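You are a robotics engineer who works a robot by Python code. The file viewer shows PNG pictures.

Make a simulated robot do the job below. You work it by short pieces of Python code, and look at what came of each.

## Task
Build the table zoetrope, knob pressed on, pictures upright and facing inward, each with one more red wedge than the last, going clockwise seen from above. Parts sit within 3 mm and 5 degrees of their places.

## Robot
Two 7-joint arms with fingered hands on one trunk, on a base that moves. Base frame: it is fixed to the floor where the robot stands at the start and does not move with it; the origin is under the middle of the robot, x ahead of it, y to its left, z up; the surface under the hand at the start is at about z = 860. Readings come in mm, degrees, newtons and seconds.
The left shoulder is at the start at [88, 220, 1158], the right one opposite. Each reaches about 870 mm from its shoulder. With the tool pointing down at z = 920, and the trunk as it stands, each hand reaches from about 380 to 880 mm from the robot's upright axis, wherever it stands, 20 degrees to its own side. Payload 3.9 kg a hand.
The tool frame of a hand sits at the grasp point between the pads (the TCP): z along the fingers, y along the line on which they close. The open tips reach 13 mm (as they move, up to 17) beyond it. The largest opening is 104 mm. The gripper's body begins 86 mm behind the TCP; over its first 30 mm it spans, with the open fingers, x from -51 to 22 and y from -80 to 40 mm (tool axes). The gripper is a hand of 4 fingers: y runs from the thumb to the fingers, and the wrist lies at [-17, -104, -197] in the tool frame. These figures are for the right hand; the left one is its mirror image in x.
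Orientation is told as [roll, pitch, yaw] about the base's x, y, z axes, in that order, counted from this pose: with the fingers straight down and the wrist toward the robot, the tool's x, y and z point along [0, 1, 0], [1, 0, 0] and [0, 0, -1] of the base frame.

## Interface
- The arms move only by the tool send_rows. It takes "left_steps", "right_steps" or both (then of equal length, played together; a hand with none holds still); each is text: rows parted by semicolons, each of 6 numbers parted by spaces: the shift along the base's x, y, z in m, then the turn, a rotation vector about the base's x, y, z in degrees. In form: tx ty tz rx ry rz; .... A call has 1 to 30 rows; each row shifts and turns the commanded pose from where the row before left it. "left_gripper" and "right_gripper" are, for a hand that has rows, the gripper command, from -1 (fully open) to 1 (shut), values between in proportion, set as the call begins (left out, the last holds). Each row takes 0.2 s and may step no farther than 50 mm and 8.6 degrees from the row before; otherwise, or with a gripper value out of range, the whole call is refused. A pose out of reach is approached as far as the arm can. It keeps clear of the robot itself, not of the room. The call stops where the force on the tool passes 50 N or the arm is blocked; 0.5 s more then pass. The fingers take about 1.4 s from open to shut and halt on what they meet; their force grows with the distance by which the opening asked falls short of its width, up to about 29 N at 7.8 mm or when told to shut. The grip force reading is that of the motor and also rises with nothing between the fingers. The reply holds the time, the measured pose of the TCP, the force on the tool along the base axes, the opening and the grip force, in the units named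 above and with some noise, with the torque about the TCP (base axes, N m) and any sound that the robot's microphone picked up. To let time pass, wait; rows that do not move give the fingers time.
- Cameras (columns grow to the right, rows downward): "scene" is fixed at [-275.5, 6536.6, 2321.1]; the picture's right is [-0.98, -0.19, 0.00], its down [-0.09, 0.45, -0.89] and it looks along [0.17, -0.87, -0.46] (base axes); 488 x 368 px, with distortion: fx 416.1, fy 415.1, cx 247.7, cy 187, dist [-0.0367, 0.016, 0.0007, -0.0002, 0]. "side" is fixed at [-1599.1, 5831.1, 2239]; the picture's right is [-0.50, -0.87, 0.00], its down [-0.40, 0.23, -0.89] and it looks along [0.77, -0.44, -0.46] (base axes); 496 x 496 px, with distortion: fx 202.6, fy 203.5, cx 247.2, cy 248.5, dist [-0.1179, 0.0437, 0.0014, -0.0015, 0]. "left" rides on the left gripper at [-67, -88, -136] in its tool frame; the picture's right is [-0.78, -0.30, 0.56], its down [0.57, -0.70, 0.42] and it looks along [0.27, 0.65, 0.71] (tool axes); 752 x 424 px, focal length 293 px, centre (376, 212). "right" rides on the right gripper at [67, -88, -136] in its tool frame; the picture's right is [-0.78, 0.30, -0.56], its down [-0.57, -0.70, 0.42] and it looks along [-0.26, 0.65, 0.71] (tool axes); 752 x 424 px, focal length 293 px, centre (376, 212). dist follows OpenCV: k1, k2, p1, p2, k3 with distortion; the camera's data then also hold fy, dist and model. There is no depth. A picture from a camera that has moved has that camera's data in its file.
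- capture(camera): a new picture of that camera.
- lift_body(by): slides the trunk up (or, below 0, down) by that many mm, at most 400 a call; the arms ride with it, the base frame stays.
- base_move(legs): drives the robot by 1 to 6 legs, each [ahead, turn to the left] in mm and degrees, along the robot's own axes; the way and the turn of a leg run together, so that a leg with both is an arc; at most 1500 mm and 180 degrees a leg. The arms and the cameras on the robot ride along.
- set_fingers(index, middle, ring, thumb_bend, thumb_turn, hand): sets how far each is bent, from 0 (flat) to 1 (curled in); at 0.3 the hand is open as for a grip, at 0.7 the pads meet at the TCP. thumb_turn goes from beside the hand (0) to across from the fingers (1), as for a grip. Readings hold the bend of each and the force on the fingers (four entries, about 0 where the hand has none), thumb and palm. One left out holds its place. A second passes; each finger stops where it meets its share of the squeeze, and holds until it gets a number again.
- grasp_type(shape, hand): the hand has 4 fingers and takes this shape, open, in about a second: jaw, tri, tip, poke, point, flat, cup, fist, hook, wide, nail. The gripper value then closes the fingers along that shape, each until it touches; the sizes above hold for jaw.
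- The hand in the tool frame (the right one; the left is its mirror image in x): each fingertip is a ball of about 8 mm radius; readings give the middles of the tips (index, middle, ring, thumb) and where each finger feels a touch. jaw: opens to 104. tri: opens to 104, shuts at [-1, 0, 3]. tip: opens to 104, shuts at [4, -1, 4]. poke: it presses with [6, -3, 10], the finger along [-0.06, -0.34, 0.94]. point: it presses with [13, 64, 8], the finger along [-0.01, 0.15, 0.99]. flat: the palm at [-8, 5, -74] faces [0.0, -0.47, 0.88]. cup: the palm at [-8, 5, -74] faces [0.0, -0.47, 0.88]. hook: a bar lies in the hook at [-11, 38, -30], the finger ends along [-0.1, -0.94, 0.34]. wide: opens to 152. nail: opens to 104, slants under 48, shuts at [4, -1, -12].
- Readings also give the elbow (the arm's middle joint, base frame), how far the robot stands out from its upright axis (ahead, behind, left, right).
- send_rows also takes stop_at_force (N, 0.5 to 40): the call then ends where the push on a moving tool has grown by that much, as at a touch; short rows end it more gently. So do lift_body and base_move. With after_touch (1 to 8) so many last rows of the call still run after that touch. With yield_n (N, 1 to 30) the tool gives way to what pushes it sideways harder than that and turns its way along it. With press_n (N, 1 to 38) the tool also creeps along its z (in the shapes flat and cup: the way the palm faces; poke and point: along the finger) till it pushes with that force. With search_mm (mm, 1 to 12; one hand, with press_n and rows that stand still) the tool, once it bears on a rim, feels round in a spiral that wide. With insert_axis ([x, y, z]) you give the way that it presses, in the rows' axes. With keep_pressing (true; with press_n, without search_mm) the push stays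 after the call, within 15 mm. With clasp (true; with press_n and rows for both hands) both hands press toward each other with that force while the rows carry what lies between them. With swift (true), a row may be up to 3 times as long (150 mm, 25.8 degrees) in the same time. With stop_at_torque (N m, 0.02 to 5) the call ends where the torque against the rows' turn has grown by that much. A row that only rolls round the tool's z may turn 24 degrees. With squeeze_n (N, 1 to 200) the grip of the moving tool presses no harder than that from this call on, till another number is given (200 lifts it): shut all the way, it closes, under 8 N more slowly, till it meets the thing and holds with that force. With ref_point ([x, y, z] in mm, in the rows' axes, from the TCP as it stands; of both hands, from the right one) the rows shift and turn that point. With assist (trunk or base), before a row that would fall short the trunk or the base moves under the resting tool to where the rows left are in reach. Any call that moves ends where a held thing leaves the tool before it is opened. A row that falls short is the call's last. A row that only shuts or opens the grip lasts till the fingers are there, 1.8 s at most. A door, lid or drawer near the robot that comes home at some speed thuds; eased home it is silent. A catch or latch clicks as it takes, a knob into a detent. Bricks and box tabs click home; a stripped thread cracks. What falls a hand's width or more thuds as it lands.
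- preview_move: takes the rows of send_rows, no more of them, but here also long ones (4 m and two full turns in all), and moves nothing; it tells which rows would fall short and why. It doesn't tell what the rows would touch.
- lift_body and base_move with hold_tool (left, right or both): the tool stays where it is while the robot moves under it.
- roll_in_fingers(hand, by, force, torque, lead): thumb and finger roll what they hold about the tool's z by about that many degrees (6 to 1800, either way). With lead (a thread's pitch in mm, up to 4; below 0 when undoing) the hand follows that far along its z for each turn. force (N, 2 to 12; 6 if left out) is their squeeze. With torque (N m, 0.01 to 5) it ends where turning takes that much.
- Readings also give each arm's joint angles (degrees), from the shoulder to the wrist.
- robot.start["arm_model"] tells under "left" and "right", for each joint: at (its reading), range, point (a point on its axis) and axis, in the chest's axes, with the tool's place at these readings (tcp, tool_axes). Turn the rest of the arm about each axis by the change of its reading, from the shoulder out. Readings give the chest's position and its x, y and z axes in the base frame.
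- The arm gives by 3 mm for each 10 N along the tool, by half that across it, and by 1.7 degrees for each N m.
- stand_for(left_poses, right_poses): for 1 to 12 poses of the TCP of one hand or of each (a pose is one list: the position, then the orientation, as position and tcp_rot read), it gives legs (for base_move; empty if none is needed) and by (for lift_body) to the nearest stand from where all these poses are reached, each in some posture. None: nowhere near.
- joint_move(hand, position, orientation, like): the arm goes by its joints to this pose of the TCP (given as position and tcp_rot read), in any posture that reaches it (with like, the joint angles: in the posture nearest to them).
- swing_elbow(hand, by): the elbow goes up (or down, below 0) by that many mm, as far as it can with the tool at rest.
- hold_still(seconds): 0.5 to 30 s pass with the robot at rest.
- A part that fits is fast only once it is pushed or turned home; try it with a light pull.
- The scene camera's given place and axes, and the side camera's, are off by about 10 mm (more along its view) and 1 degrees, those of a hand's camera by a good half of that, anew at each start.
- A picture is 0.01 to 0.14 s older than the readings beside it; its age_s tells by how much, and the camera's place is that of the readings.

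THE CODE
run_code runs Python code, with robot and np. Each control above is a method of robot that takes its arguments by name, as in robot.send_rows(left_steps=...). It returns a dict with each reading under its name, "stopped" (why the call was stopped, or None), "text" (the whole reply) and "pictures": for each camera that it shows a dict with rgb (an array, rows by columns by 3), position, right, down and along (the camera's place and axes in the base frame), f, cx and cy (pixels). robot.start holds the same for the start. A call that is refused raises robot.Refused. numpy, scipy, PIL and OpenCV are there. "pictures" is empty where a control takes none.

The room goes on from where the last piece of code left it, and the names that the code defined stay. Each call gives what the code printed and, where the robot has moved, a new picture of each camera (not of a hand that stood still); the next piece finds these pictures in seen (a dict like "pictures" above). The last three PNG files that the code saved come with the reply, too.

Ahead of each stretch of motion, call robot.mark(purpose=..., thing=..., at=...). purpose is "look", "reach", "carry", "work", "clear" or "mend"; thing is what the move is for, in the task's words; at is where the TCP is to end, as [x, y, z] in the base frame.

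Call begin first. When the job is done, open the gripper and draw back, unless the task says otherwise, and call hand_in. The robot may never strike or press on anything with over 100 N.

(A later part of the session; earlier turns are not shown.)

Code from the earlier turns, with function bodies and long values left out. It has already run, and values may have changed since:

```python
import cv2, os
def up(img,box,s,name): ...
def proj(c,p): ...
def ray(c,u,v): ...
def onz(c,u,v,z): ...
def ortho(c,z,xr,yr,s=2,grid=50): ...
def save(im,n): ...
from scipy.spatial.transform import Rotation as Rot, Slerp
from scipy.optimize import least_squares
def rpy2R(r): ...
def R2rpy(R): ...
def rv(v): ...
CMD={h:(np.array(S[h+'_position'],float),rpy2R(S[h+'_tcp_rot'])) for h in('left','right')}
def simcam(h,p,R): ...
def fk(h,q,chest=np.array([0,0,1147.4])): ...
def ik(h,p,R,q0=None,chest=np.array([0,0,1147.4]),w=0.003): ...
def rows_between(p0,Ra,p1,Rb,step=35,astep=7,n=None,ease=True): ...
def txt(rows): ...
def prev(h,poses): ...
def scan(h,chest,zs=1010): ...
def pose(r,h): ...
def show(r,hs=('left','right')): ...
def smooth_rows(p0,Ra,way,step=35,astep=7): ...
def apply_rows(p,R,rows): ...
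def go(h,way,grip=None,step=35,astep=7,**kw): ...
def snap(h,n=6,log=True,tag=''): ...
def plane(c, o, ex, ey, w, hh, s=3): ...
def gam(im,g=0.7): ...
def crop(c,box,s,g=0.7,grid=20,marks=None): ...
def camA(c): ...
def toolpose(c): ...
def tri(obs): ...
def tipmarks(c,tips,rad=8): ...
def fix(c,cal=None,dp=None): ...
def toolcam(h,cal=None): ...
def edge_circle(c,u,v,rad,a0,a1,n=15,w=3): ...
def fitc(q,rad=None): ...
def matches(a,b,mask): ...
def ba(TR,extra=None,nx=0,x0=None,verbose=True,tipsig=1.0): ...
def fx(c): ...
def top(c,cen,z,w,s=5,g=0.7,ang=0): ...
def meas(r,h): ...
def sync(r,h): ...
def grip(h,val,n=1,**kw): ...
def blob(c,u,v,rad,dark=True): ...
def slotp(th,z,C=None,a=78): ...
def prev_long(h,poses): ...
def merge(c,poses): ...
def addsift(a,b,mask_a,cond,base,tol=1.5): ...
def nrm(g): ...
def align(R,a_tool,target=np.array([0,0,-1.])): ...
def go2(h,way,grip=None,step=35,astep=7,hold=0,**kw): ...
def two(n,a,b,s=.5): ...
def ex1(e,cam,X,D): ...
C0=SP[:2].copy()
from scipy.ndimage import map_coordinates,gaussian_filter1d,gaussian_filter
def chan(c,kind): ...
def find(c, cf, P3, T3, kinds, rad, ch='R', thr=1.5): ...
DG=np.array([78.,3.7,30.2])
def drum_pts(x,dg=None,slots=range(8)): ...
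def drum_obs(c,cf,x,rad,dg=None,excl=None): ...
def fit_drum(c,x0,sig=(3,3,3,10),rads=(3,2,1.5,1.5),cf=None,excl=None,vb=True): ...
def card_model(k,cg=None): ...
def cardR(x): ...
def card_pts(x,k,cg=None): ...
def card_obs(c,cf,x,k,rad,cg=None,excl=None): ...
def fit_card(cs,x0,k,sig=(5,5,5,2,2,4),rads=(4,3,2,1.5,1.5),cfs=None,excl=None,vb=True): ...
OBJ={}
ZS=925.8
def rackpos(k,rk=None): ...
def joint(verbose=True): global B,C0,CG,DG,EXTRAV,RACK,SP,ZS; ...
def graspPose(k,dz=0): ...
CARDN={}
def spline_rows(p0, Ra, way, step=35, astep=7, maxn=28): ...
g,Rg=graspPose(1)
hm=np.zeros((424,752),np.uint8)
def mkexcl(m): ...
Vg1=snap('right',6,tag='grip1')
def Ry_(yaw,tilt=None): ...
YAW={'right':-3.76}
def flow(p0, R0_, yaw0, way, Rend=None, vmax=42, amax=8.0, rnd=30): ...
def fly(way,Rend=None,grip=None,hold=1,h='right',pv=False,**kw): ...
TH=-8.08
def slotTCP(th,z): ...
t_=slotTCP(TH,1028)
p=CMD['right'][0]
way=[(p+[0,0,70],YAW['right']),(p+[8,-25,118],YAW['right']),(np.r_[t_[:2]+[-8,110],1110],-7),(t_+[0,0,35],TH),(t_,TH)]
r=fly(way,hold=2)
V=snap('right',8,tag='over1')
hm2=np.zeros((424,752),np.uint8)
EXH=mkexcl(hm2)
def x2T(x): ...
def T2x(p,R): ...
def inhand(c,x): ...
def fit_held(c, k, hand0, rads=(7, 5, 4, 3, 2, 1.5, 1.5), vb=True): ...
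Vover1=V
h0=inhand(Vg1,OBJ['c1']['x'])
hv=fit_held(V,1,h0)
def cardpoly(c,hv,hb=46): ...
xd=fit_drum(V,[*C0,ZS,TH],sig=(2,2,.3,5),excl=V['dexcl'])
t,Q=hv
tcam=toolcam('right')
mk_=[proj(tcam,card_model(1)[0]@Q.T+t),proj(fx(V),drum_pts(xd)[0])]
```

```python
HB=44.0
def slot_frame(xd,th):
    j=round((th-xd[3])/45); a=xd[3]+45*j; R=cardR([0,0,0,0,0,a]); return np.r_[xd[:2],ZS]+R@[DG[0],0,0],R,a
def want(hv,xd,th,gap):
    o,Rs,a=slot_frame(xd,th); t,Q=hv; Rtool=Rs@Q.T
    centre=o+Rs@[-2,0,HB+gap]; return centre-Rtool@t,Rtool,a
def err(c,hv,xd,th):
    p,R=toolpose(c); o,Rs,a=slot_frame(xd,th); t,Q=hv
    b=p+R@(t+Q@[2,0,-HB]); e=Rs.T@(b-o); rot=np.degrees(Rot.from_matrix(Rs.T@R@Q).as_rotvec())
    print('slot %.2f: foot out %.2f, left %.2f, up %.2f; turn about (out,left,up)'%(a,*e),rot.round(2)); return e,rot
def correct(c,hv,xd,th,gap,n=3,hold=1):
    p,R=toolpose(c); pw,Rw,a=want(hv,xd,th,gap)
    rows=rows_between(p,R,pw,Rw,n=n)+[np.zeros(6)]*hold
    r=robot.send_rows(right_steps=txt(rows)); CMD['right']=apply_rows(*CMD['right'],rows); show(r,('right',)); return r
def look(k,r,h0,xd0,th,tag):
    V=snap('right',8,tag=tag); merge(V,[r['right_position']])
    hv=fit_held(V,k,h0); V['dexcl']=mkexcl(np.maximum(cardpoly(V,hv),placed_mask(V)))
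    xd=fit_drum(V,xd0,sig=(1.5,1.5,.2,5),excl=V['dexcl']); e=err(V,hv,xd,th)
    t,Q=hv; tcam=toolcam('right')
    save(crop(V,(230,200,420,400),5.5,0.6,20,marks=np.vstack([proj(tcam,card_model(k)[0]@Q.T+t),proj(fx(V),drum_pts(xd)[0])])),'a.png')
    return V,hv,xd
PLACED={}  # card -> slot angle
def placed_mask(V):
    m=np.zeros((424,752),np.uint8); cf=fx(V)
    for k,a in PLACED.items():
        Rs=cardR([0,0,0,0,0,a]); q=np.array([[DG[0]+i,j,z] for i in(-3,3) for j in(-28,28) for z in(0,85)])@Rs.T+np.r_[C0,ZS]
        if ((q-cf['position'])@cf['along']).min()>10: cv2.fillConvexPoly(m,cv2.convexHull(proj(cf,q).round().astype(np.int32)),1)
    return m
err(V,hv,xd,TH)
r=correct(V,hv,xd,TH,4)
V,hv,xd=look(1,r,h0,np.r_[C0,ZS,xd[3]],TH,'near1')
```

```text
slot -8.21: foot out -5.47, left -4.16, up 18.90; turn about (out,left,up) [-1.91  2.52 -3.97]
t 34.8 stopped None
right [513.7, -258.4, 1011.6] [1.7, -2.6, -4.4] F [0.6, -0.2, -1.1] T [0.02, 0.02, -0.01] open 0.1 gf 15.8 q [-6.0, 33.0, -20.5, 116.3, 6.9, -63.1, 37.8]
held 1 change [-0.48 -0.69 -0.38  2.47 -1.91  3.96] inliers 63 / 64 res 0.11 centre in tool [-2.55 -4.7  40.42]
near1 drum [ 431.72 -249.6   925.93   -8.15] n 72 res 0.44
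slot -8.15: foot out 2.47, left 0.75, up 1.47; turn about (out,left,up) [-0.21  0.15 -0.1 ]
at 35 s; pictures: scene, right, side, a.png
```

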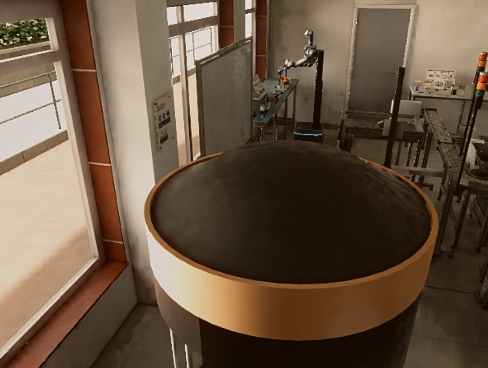

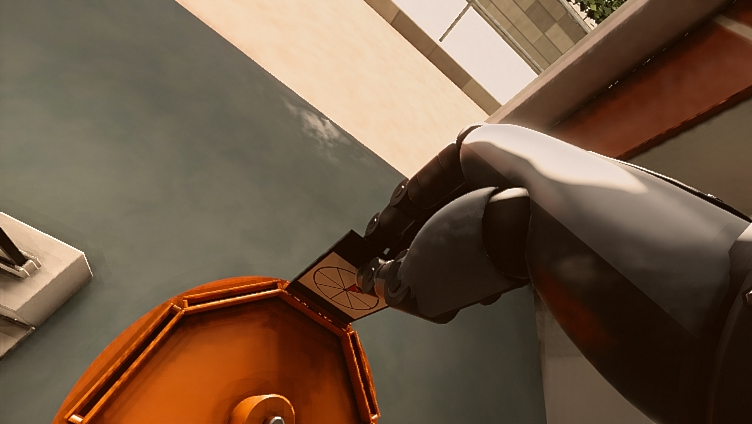

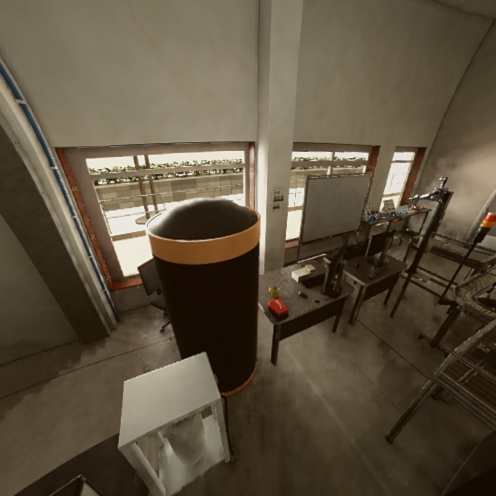

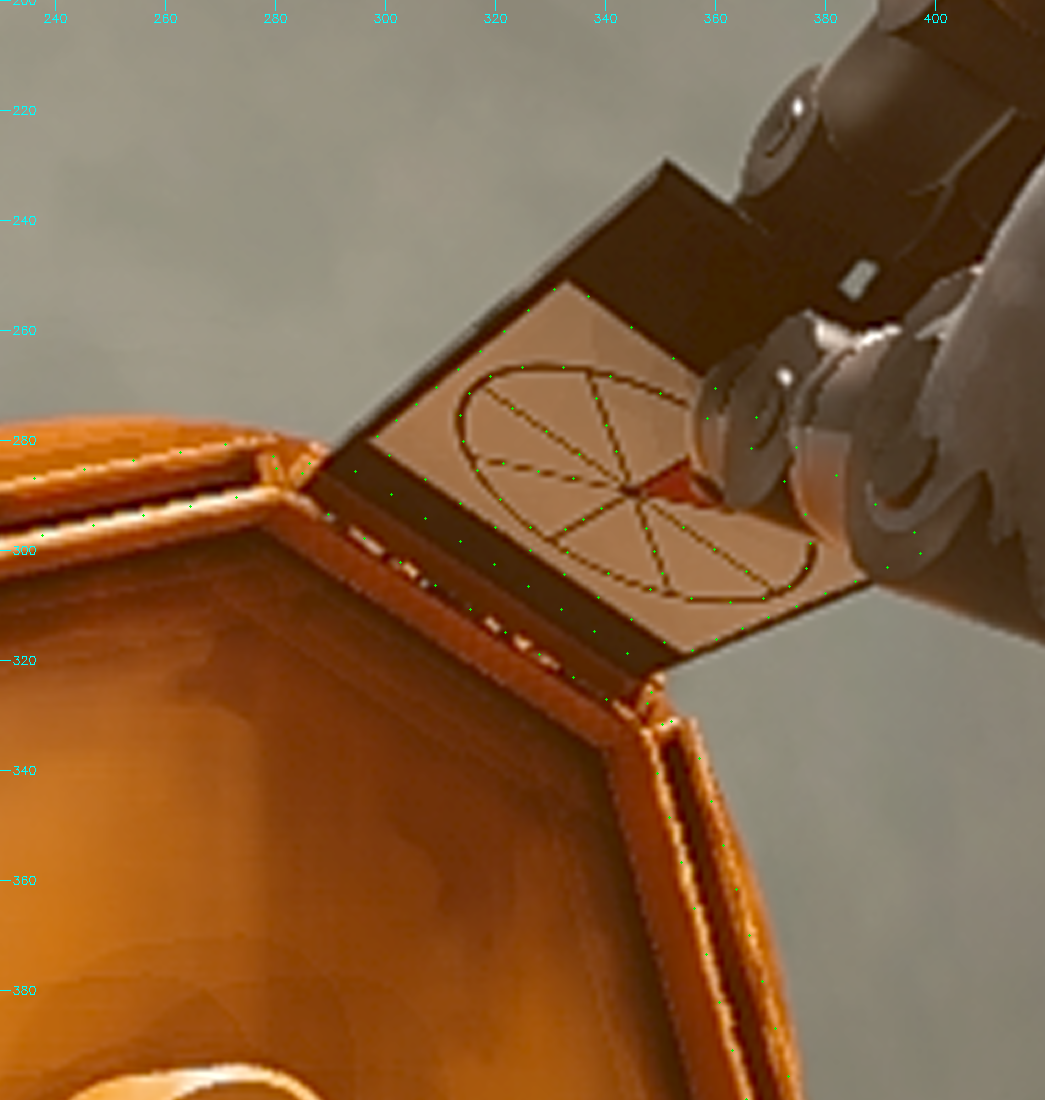

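```python
print('cmd',CMD['right'][0].round(2),R2rpy(CMD['right'][1]).round(2),'meas',toolpose(V)[0].round(2),R2rpy(toolpose(V)[1]).round(2))
def nudge(d,th,hold=2,n=1,**kw):
    v=cardR([0,0,0,0,0,th])@np.array(d,float); rows=[np.r_[v/1000/n,0,0,0]]*n+[np.zeros(6)]*hold
    r=robot.send_rows(right_steps=txt(rows),**kw); CMD['right']=apply_rows(*CMD['right'],rows); show(r,('right',)); return r
r=nudge([-1.9,-0.5,0.3],xd[3])
V,hv,xd=look(1,r,h0,np.r_[C0,ZS,xd[3]],TH,'near1b')
print('cmd',CMD['right'][0].round(2),R2rpy(CMD['right'][1]).round(2),'meas',toolpose(V)[0].round(2),R2rpy(toolpose(V)[1]).round(2))
```

```text
cmd [ 511.35 -257.59 1013.31] [ 1.82 -2.59 -4.15] meas [ 512.83 -258.71 1011.82] [ 1.64 -2.47 -4.37]
t 35.4 stopped None
right [509.5, -257.3, 1013.2] [1.7, -2.6, -4.5] F [0.3, -0.6, 0.4] T [-0.02, 0.02, 0.0] open 0.1 gf 16.3 q [-6.3, 33.0, -20.5, 116.8, 6.6, -63.2, 37.9]
held 1 change [-0.49 -0.69 -0.39  2.48 -1.9   3.96] inliers 63 / 64 res 0.11 centre in tool [-2.55 -4.71 40.42]
near1b drum [ 430.84 -249.54  925.9    -8.12] n 74 res 0.39
slot -8.12: foot out 0.06, left 1.48, up 3.03; turn about (out,left,up) [-0.21  0.03 -0.08]
cmd [ 509.4  -257.82 1013.61] [ 1.82 -2.59 -4.15] meas [ 509.5  -257.5  1013.37] [ 1.62 -2.59 -4.32]
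at 35 s; pictures: scene, side, a.png
```

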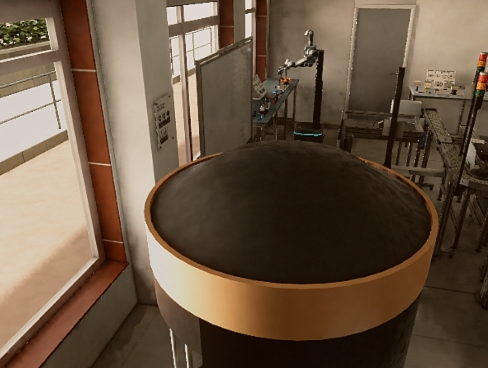

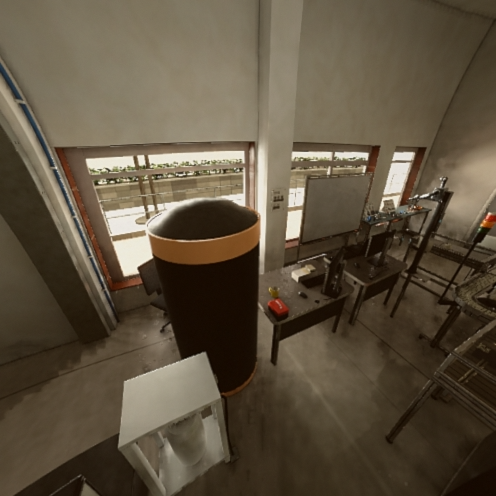

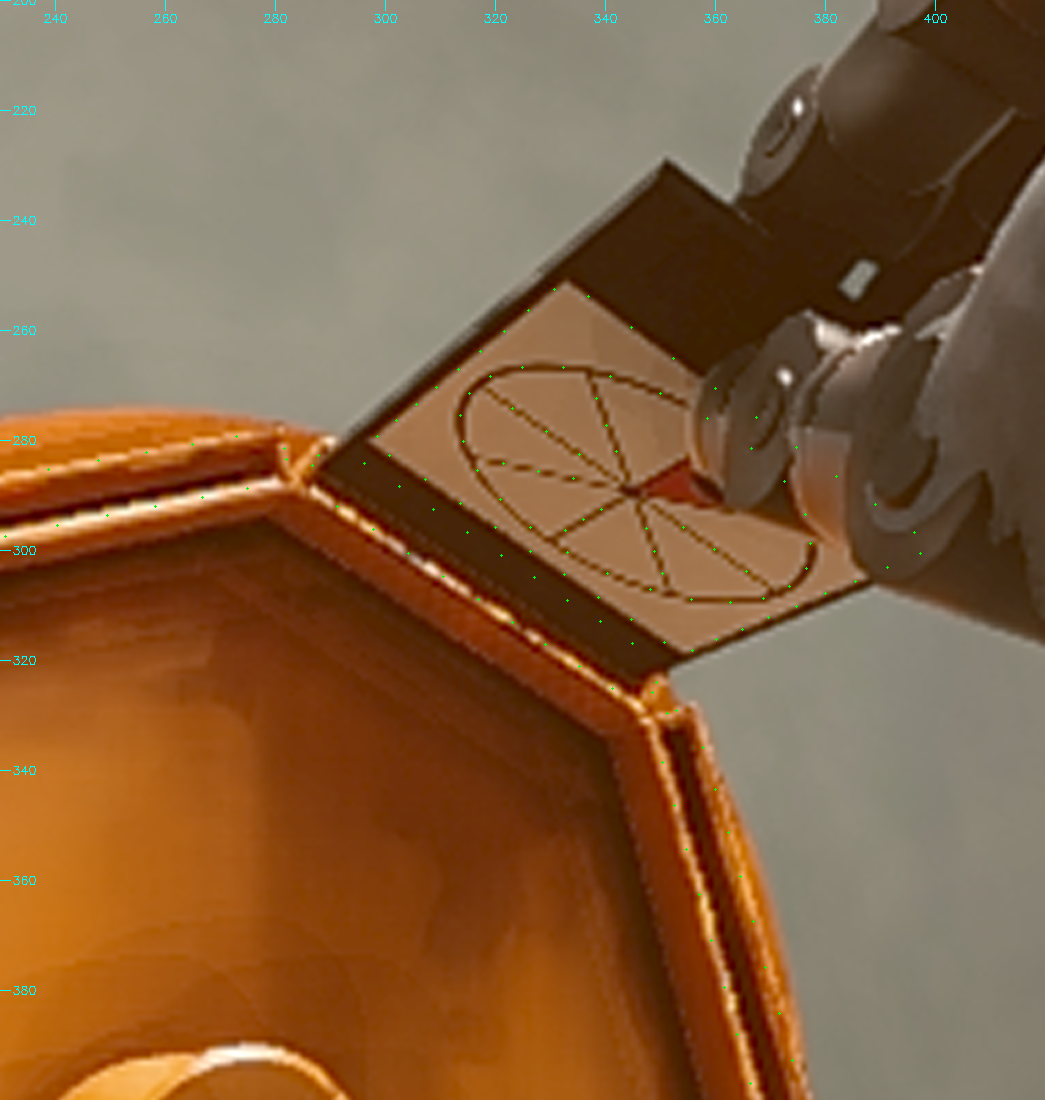

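```python
def insert(d,th,depth=19,f=3.5):
    Rs=cardR([0,0,0,0,0,th]); rows=[np.r_[Rs@np.array([d[0],d[1],-0.5])/1000,0,0,0],np.array([0,0,-.0012,0,0,0])]
    rows+=[np.array([0,0,-.002,0,0,0])]*int(np.ceil((depth-1.7)/2))
    r=robot.send_rows(right_steps=txt(rows),stop_at_force=f); show(r,('right',)); print(r['right_finger forces'],[l for l in r['text'].split('\n') if 'sound' in l or 'click' in l])
    pa,Ra=apply_rows(*CMD['right'],rows)
    if r['stopped']: pa[2]=r['right_position'][2]
    CMD['right']=(pa,Ra); return r
r=insert([0,-1.2],xd[3])
V,hv,xd=look(1,r,h0,np.r_[C0,ZS,xd[3]],TH,'in1')
```

```text
t 38.3 stopped stopped in row 11 (right hand): the force on the tool changed by as much as was asked; the commanded pose now lies on the row's line, as far along as the tool got
right [509.8, -258.2, 997.6] [1.7, -2.6, -4.4] F [0.3, -0.2, 1.8] T [0.01, 0.0, -0.02] open 0.1 gf 16.2 q [-6.7, 32.4, -21.0, 114.5, 5.7, -60.8, 37.9]
[8.5, 7.3, 0.0, 0.1, 15.9, 0.0] []
held 1 change [-0.48 -0.67 -0.55  3.22 -2.15  4.08] inliers 63 / 64 res 0.12 centre in tool [-2.68 -5.17 40.2 ]
in1 drum [ 430.22 -248.78  925.88   -8.04] n 62 res 0.37
slot -8.04: foot out -0.24, left -0.77, up -12.34; turn about (out,left,up) [-0.52  0.79 -0.3 ]
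at 38 s; pictures: scene, right, side, a.png
```

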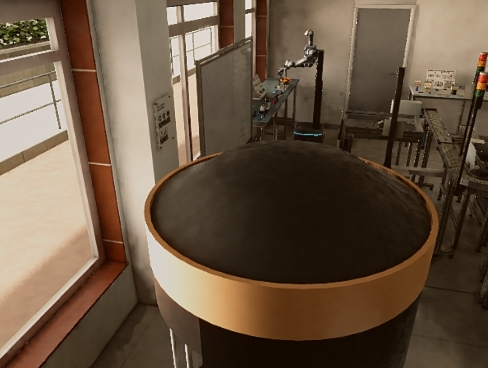

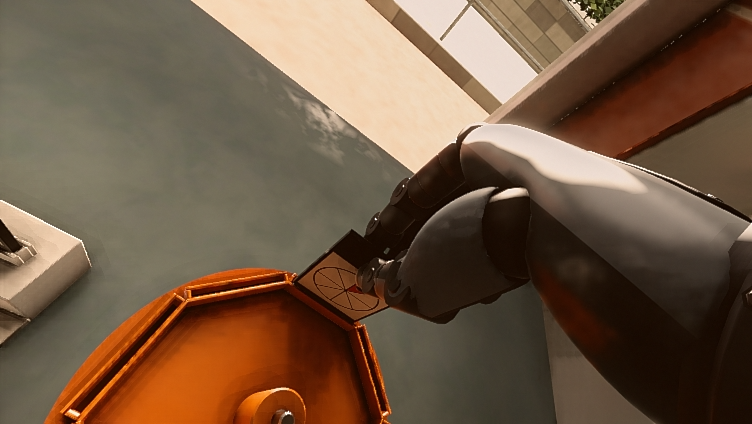

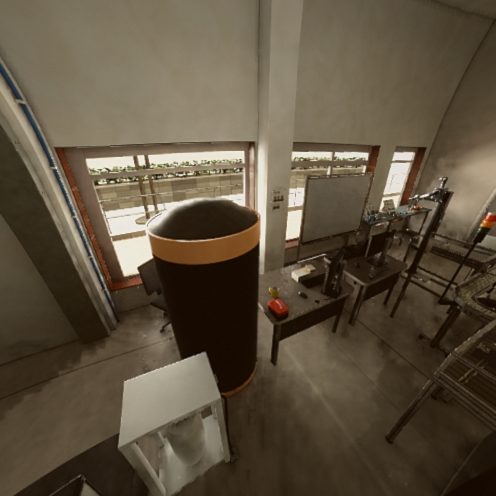

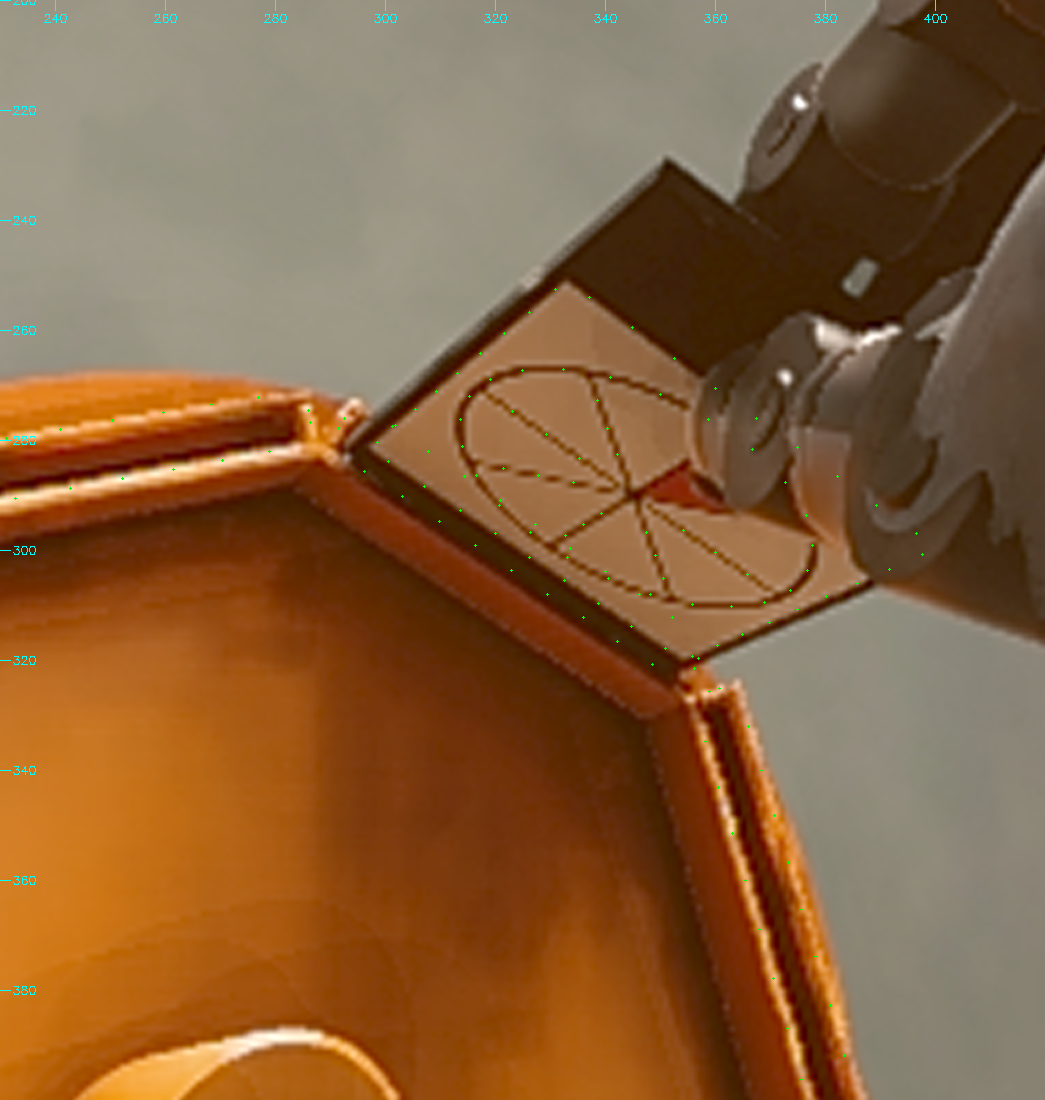

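```python
HV={1:hv}; HREF=fit_held(Vover1,1,h0,vb=False); H0=h0
def release(k,th):
    global TH0
    robot.mark(purpose='clear',thing='picture with %d red wedge%s'%(k,'' if k==1 else 's'),at=[float(v) for v in (CMD['right'][0]+[0,0,40]).round()])
    r=grip('right',0.42); V=snap('right',6,tag='rel%d'%k); merge(V,[r['right_position']])
    PLACED[k]=th; V['dexcl']=mkexcl(np.maximum(hm,placed_mask(V))); V['cexcl']=mkexcl(hm)
    xd=fit_drum(V,[*C0,ZS,th],sig=(1.5,1.5,.2,5),excl=V['dexcl'])
    o,Rs,a=slot_frame(xd,th); x=fit_card([V],np.r_[o+Rs@[-2,0,HB-12],0,0,a],k,sig=(1,1,.7,3,3,3),excl=V['cexcl'])
    print('foot in slot frame',(Rs.T@(x[:3]+cardR(x)@[2,0,-HB]-o)).round(2),'turn',np.degrees(Rot.from_matrix(Rs.T@cardR(x)).as_rotvec()).round(2))
    for j in PLACED: PLACED[j]+=a-th
    return r,V,a
def name(k): return 'picture with %d red wedge%s'%(k,'' if k==1 else 's')
r,Vrel1,TH=release(1,xd[3])
g,Rg=graspPose(2); p=CMD['right'][0]; YAW['right']=-4.15
robot.mark(purpose='reach',thing=name(2),at=[float(v) for v in g.round()])
way=[(p+[0,0,45],-4.15),(np.r_[g[:2]+[0,-50],1045],-3.75),(g+[0,0,45],-3.75),(g,-3.75)]
fly(way,pv=True)
r=fly(way,hold=2)
V=snap('right',6,tag='at2'); merge(V,[r['right_position']]); V['cexcl']=mkexcl(hm)
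x=fit_card([V],OBJ['c2']['x'],2,sig=(3,3,.3,1,1,1),excl=V['cexcl']); print(OBJ['c2']['x'].round(2),'in tool',inhand(V,x)[0].round(2))
save(crop(V,(200,150,460,424),4,0.6,marks=proj(fx(V),card_pts(x,2)[0])),'a.png')
```

```text
t 39.8 stopped None
right [509.8, -258.8, 998.1] [1.7, -2.6, -4.5] F [0.0, 0.1, 1.3] T [-0.02, 0.0, 0.02] open 29.5 gf 0.1 q [-6.9, 32.4, -21.0, 114.6, 5.7, -60.6, 37.9]
[[8.7, 23.1, 3.7], [-11.1, 23.1, 4.2], [-30.5, -6.8, -54.4], [0.1, -23.9, 2.7]] [0.0, 0.0, 0.0, 0.0, 0.0, 0.1]
rel1 drum [ 430.95 -247.9   925.75   -8.47] n 60 res 0.38
card 1 [ 506.7  -259.41  958.32   -0.36    1.57   -8.84] sd [0.44 0.26 0.83 0.34 0.25 0.46] n [48] res 0.12
foot in slot frame [ -0.72  -0.5  -11.41] turn [-0.35  1.57 -0.36]
16 rows: every row is in reach
t 43.3 stopped None
right [393.9, 96.2, 955.5] [0.3, -0.2, -4.2] F [0.1, 0.0, 0.2] T [0.03, 0.01, 0.0] open 29.8 gf 0.0 q [8.0, 4.3, -67.9, 93.6, -27.3, -82.5, 76.4]
cmd [392.8  95.8 953.4] [ 0.   0.  -3.7] [0.0, 0.0, 0.0, 0.1, 0.0, 0.1]
card 2 [392.07  93.78 911.43  -0.29  -0.14  -4.02] sd [0.17 0.14 0.31 0.36 0.17 0.36] n [50] res 0.12
[390.73  94.43 911.36   0.01  -0.13  -3.73] in tool [-2.21 -1.41 43.68]
at 43 s; pictures: scene, right, side, a.png
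```

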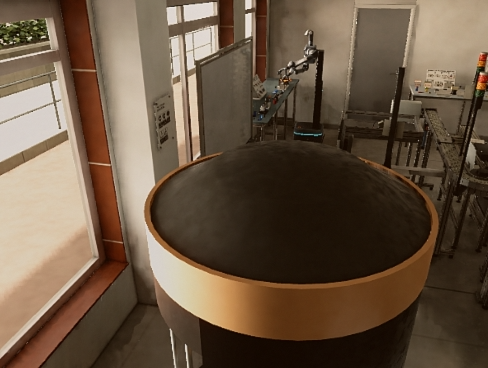

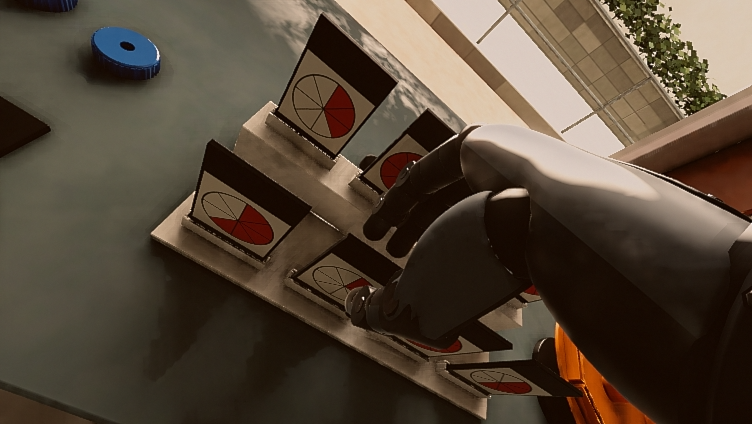

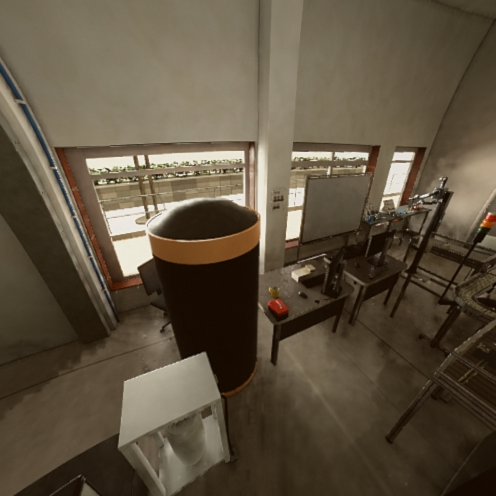

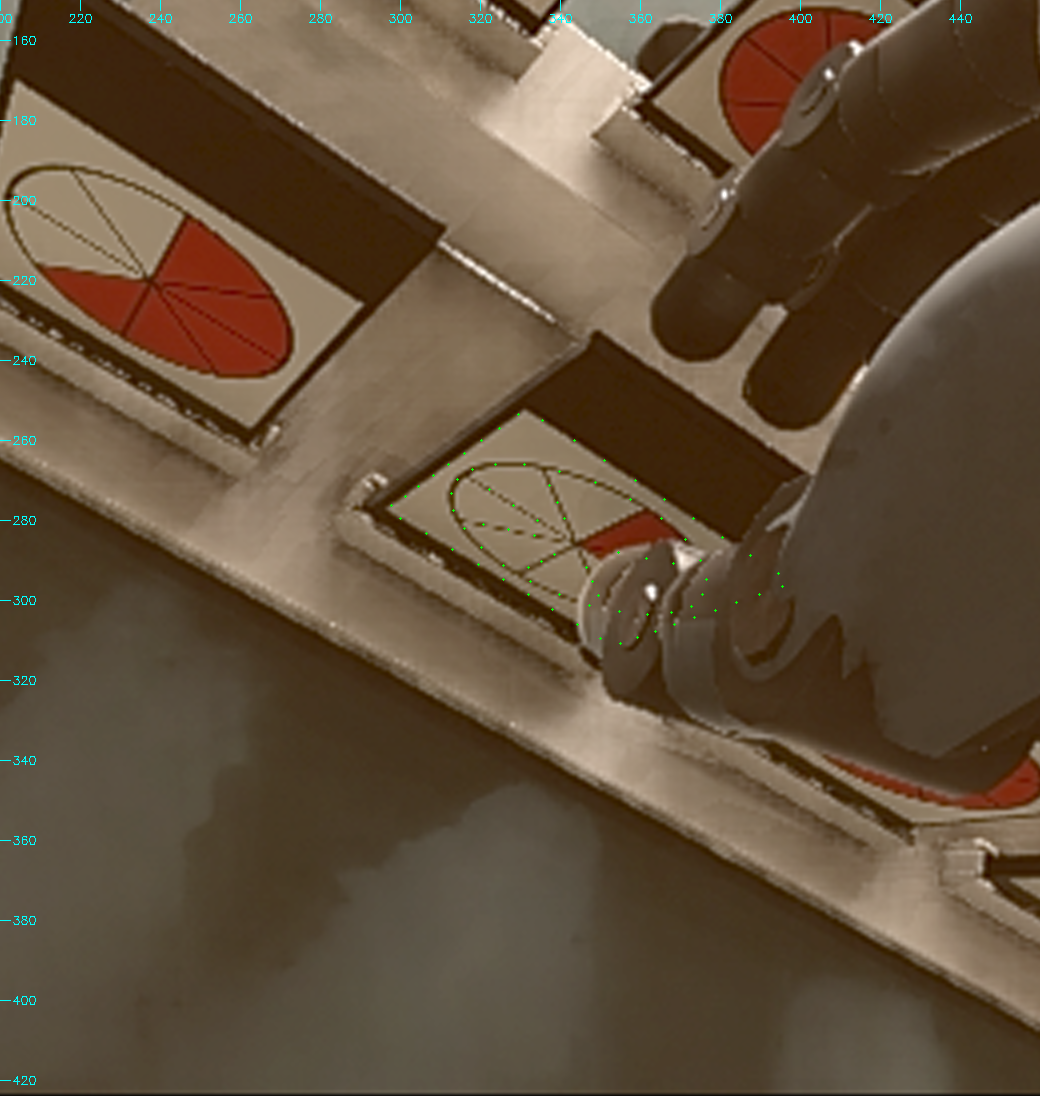

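```python
OBJ['c2']['views'].append(V); CARDN[2]=x
dfront=np.r_[1.2,-0.5,0,0,0,0]
for k in(4,7,5): CARDN[k]=OBJ['c%d'%k]['x']+dfront
for k in(8,3,6): CARDN[k]=OBJ['c%d'%k]['x']+[.3,-.3,0,0,0,0]
def pinch(k,V,x):
    Rc=cardR([0,0,0,0,0,x[5]]); tgt=x[:3]+Rc@[2.75,1.0,41.5]; d=tgt-CMD['right'][0]; d=np.clip(d,-3,3); print('shift',d.round(1))
    rows=[np.r_[d/1000,0,0,0]]+[np.zeros(6)]*7
    r=robot.send_rows(right_steps=txt(rows),right_gripper=1,squeeze_n=16); CMD['right']=apply_rows(*CMD['right'],rows); show(r,('right',)); print(r['right_finger forces'],r['right_touch'])
    Vg=snap('right',4,tag='grip%d'%k); merge(Vg,[r['right_position']]); h0=inhand(Vg,x); print('in tool',h0[0].round(2))
    return r,h0
def predicted(h0):
    # the same turn in the pinch as seen before
    piv=np.array([-1,-.75,3.5]); Q=rv(YPRED[3:]); return piv+YPRED[:3]+Q@(h0[0]-piv),Q@h0[1]
YPRED=np.array([-.4,-.6,-.4,2.4,-1.8,3.9])
def slot_angle(k):
    a=PLACED[1]-45*(k-1)
    return a if a>-112 else a+360
def carry_way(k,h0,gap=8):
    th=slot_angle(k); pw,Rw,a=want(predicted(h0),[*C0,ZS,th],th,gap); yw=th+((R2rpy(Rw)[2]-th+180)%360-180)
    return th,pw,Rw,yw
r,h0=pinch(2,V,x)
th,pw,Rw,yw=carry_way(2,h0); p=CMD['right'][0]; print(th,pw,yw)
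robot.mark(purpose='carry',thing=name(2),at=[float(v) for v in (pw-[0,0,20]).round()])
y0=YAW['right']
way=[(p+[0,0,75],y0),(p+[0,-30,160],y0),(np.r_[pw[:2]+[-25,45],1118],yw+8),(np.r_[pw[:2],1100],yw),(pw,yw)]
fly(way,Rend=Rw,pv=True)
```

```text
shift [ 2.1 -1.2 -0.4]
t 45.4 stopped None
right [395.6, 95.0, 953.4] [0.3, -0.2, -4.2] F [0.6, 0.4, 0.5] T [0.01, 0.01, 0.0] open 0.0 gf 15.5 q [8.1, 4.5, -67.6, 93.5, -27.1, -82.1, 76.3]
[8.2, 6.4, 0.1, 0.0, 14.3, 0.0] [[7.0, 0.4, 4.0], [-12.1, 0.1, 2.8], None, [0.0, -4.0, 1.7]]
in tool [-1.03 -2.96 42.35]
-53.47183140383676 [ 479.50159783 -311.97910052 1019.75597104] -49.7396783993092
19 rows: every row is in reach
at 45 s; pictures: scene, right, side
```

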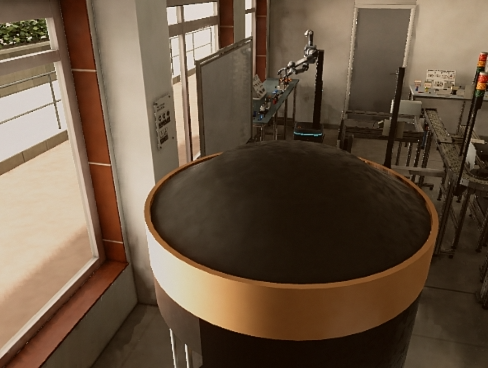

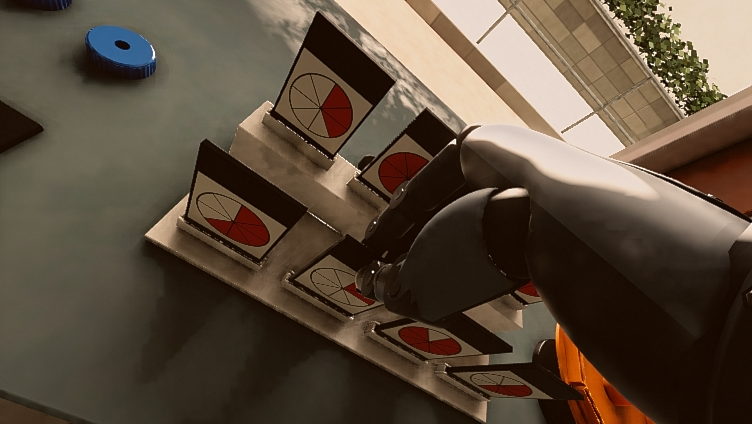

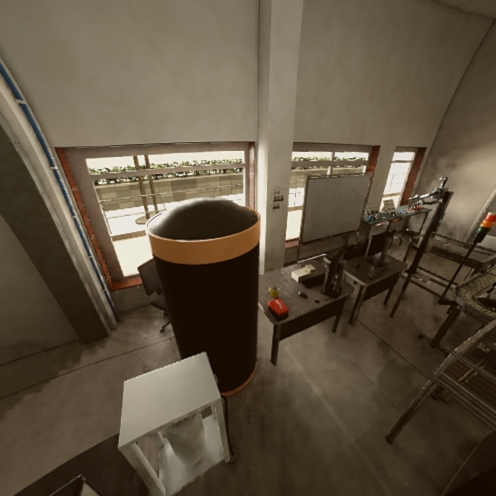

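```python
def nvec(th): return np.array([np.cos(np.radians(th)),np.sin(np.radians(th)),0])
way=[(p+[0,0,75],y0),(p+[0,-30,160],y0),(np.r_[pw[:2],1118]-45*nvec(th),yw+3),(np.r_[pw[:2],1104],yw),(pw,yw)]
r=fly(way,Rend=Rw,hold=3)
V,hv,xd=look(2,r,h0,np.r_[C0,ZS,th],th,'near2')
print('cmd',CMD['right'][0].round(2),R2rpy(CMD['right'][1]).round(2),'meas',toolpose(V)[0].round(2),R2rpy(toolpose(V)[1]).round(2))
```

```text
t 49.7 stopped None
right [480.8, -312.5, 1019.7] [2.3, -2.4, -50.0] F [-0.5, 0.1, -0.2] T [-0.03, -0.02, -0.01] open 0.0 gf 16.4 q [-7.4, 20.3, -18.1, 114.5, -19.6, -85.5, 71.2]
cmd [ 479.5 -312.  1019.8] [  2.2  -2.5 -49.7] [8.6, 5.7, 0.0, 0.0, 14.4, 0.1]
held 2 change [ 0.57 -1.14 -0.38  2.94 -0.45  1.71] inliers 61 / 63 res 0.13 centre in tool [-0.67 -6.09 41.81]
near2 drum [ 432.05 -248.7   925.73  -53.33] n 59 res 0.37
slot -53.33: foot out -0.98, left 2.57, up 8.03; turn about (out,left,up) [1.24 0.51 1.92]
cmd [ 479.5  -311.98 1019.76] [  2.18  -2.54 -49.74] meas [ 480.47 -312.17 1019.76] [  2.14  -2.55 -49.91]
at 50 s; pictures: scene, right, side, a.png
```

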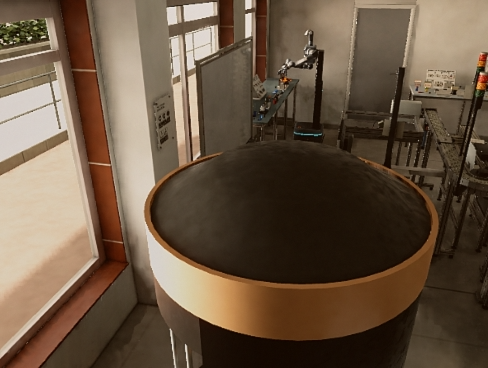

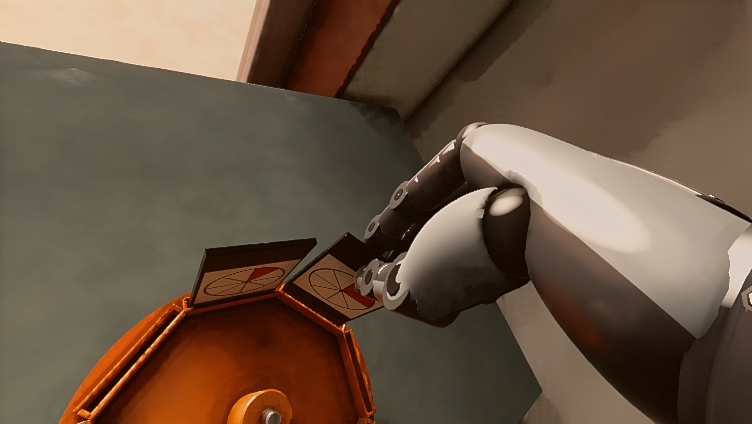

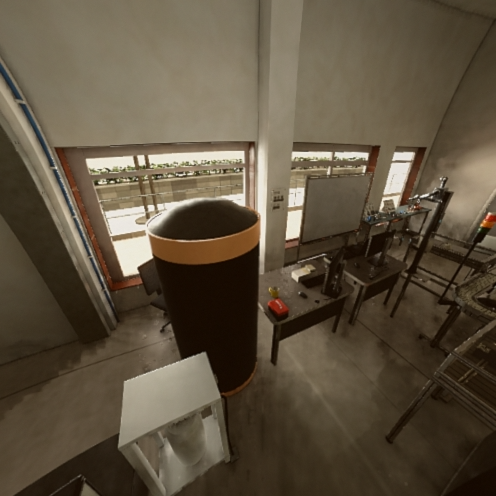

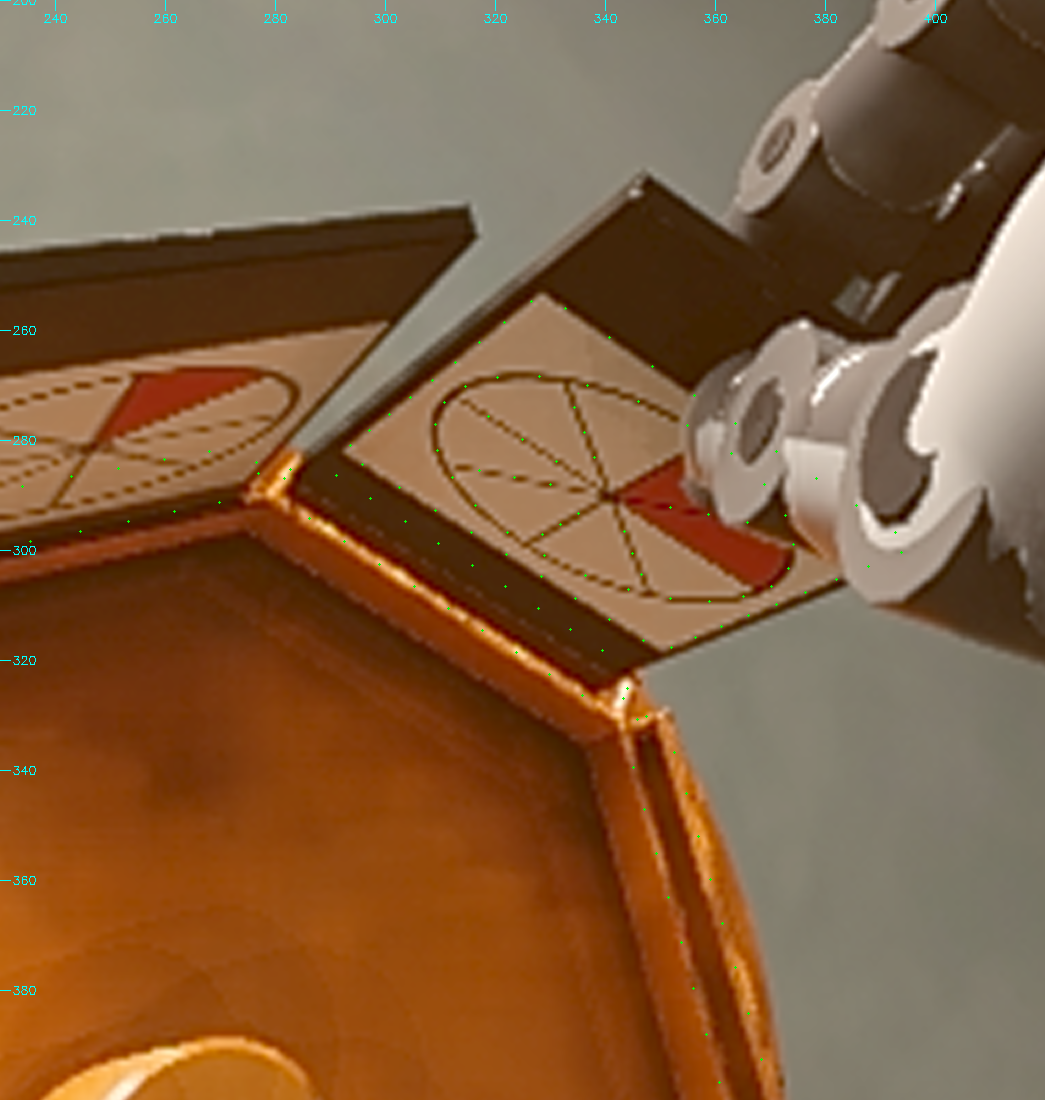

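```python
def seat(k,V,hv,xd,th,f=3.5):
    p,R=toolpose(V); pw,Rw,a=want(hv,xd,th,3.5); pc,Rc=CMD['right']
    s=p-pc; sr=Rot.from_matrix(R@Rc.T).as_rotvec()
    pt=pw-0.4*s; Rt_=Rot.from_rotvec(-0.8*sr).as_matrix()@Rw
    rows=rows_between(pc,Rc,pt,Rt_,n=3)+[np.zeros(6)]+[np.array([0,0,-.0012,0,0,0])]*2+[np.array([0,0,-.002,0,0,0])]*8
    r=robot.send_rows(right_steps=txt(rows),stop_at_force=f); show(r,('right',)); print(r['right_finger forces'],[l for l in r['text'].split('\n') if 'sound' in l or 'click' in l])
    pa,Ra=apply_rows(pc,Rc,rows)
    if r['stopped']: pa[2]=r['right_position'][2]
    CMD['right']=(pa,Ra); YAW['right']=th+((R2rpy(Ra)[2]-th+180)%360-180); return r
HV[2]=hv
r=seat(2,V,hv,xd,th)
V,hv,xd=look(2,r,h0,np.r_[C0,ZS,xd[3]],th,'in2')
```

```text
t 53.2 stopped stopped in row 14 (right hand): the force on the tool changed by as much as was asked; the commanded pose now lies on the row's line, as far along as the tool got
right [479.8, -311.6, 999.8] [0.9, -2.9, -52.0] F [0.5, -0.2, 1.5] T [-0.04, 0.0, 0.02] open 0.0 gf 15.9 q [-7.0, 19.2, -19.3, 110.3, -22.2, -84.7, 73.9]
[9.0, 6.5, 0.0, 0.0, 15.4, 0.0] []
held 2 change [ 0.31 -1.   -0.42  3.18 -0.93  1.71] inliers 60 / 62 res 0.13 centre in tool [-1.25 -6.12 41.75]
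in2 drum [ 431.77 -247.94  925.65  -53.21] n 47 res 0.41
slot -53.21: foot out -0.47, left -1.25, up -12.05; turn about (out,left,up) [-0.51  0.27 -0.23]
at 53 s; pictures: scene, right, side, a.png
```

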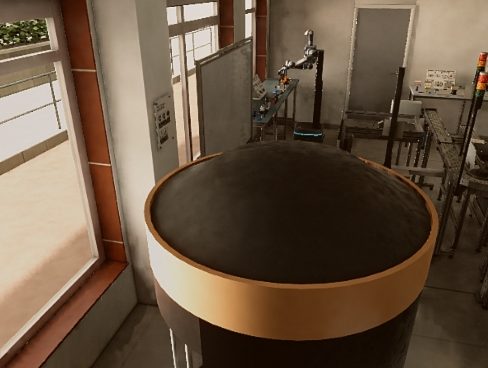

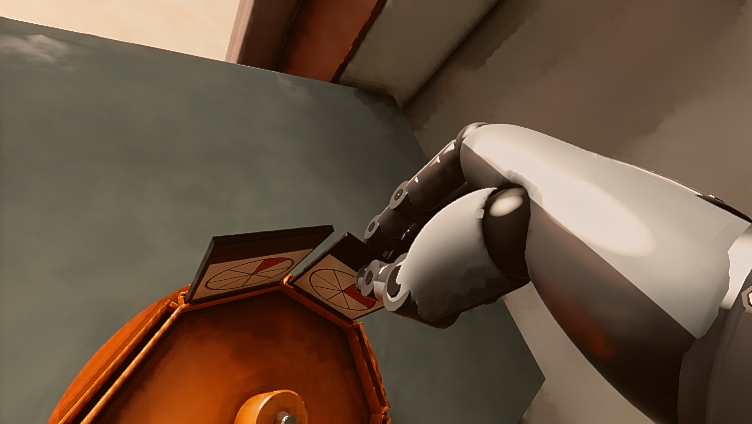

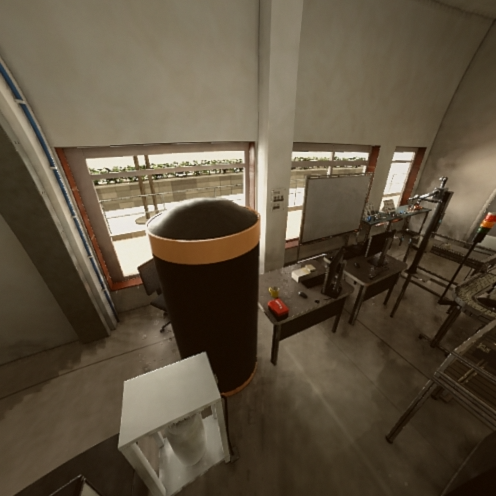

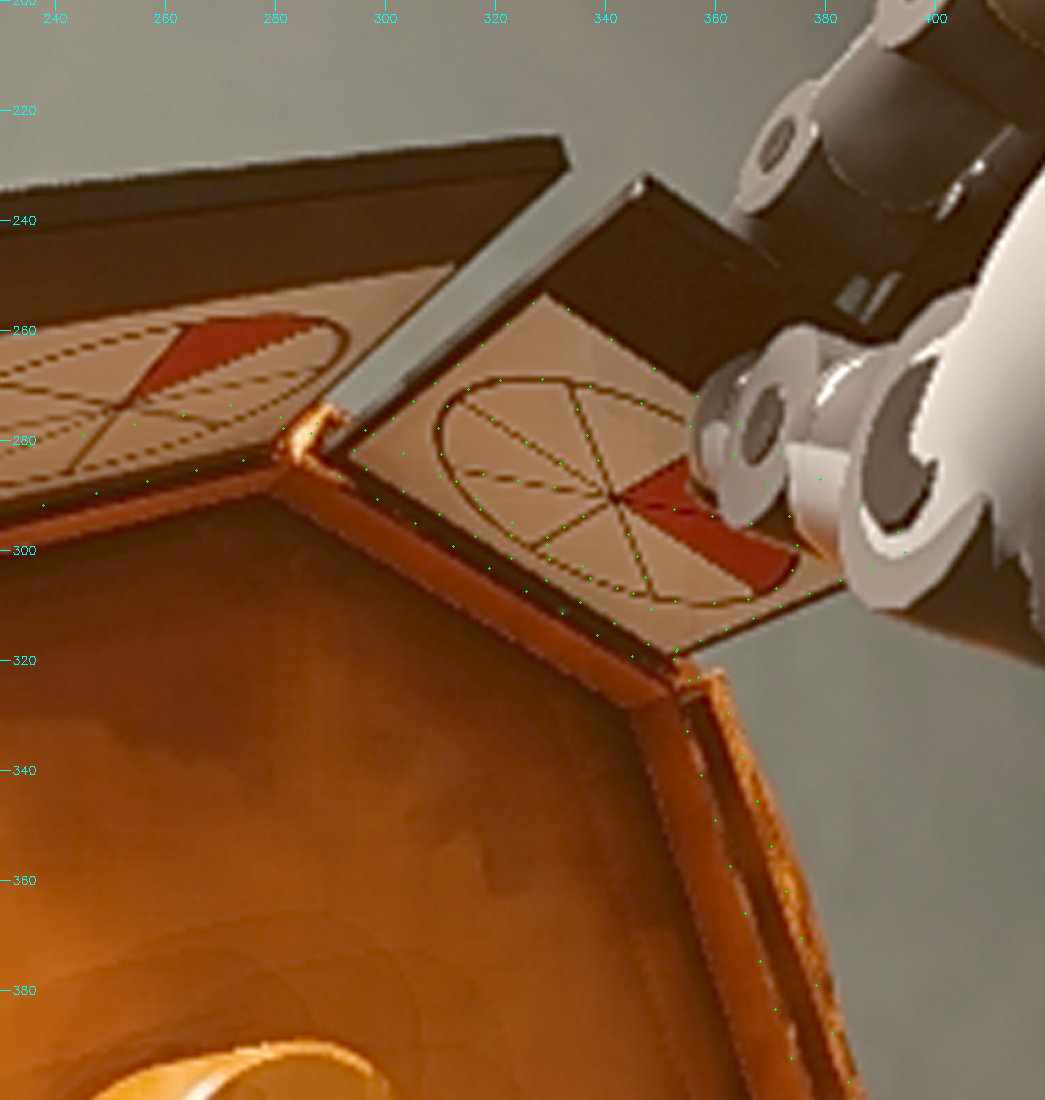

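```python
YPRED=np.array([0,-.8,-.4,2.7,-1.1,2.8])
def reach(k,way_fn=None):
    g,Rg=graspPose(k); x0=CARDN[k]; g=x0[:3]+cardR([0,0,0,0,0,x0[5]])@[2.75,1.0,41.5]; p=CMD['right'][0]; y0=YAW['right']; yg=-3.75
    robot.mark(purpose='reach',thing=name(k),at=[float(v) for v in g.round()])
    d=p[:2]-g[:2]; d/=np.linalg.norm(d)
    way=[(p+[0,0,48],y0),(np.r_[g[:2]+d*45,1050],yg),(np.r_[g[:2],max(g[2]+35,1005)],yg),(g,yg)] if way_fn is None else way_fn(p,y0,g,yg)
    return way
def at_card(k,r):
    V=snap('right',6,tag='at%d'%k); merge(V,[r['right_position']]); V['cexcl']=mkexcl(hm)
    x=fit_card([V],CARDN[k],k,sig=(3,3,.3,1,1,1),excl=V['cexcl']); print('expected',CARDN[k].round(2),'in tool',inhand(V,x)[0].round(2))
    save(crop(V,(200,150,460,424),3,0.6,marks=proj(fx(V),card_pts(x,k)[0])),'b.png'); return V,x
r,Vrel,a=release(2,xd[3]); print(PLACED)
way=reach(3); fly(way,pv=True)
r=fly(way,hold=2)
V,x=at_card(3,r)
```

```text
t 54.8 stopped None
right [479.8, -311.5, 999.3] [0.9, -2.9, -52.0] F [-0.7, -0.1, 0.0] T [0.0, 0.02, 0.0] open 29.8 gf 0.2 q [-7.1, 19.2, -19.3, 110.3, -22.2, -84.6, 73.9]
[[8.6, 23.0, 3.9], [-11.2, 22.9, 3.6], [-30.1, -7.0, -53.3], [-0.2, -24.6, 3.3]] [0.0, 0.1, 0.1, 0.1, 0.0, 0.0]
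rel2 drum [ 431.79 -247.92  925.63  -53.19] n 47 res 0.43
card 2 [ 477.71 -309.73  957.61   -1.95   -0.89  -55.45] sd [0.14 0.39 0.65 0.36 0.34 0.67] n [37] res 0.41
foot in slot frame [  1.48  -1.88 -12.03] turn [-1.97 -0.85 -2.28]
{1: np.float64(-8.445937985268756), 2: np.float64(-53.1859829402046)}
18 rows: every row is in reach
t 58.7 stopped None
right [485.1, 169.2, 989.8] [0.1, 0.0, -4.4] F [-0.2, -0.6, 0.3] T [-0.03, -0.01, 0.0] open 29.9 gf 0.0 q [38.9, -1.8, -73.2, 76.2, -1.1, -84.0, 87.7]
cmd [484.2 169.  992.6] [ 0.   0.  -3.7] [0.0, 0.1, 0.0, 0.0, 0.0, 0.0]
card 3 [481.63 168.72 951.17  -0.33  -0.29  -3.87] sd [0.16 0.14 0.3  0.34 0.17 0.36] n [50] res 0.11
expected [481.42 168.21 951.14   0.     0.01  -3.81] in tool [-0.5  -3.09 38.71]
at 59 s; pictures: scene, right, side, b.png
```

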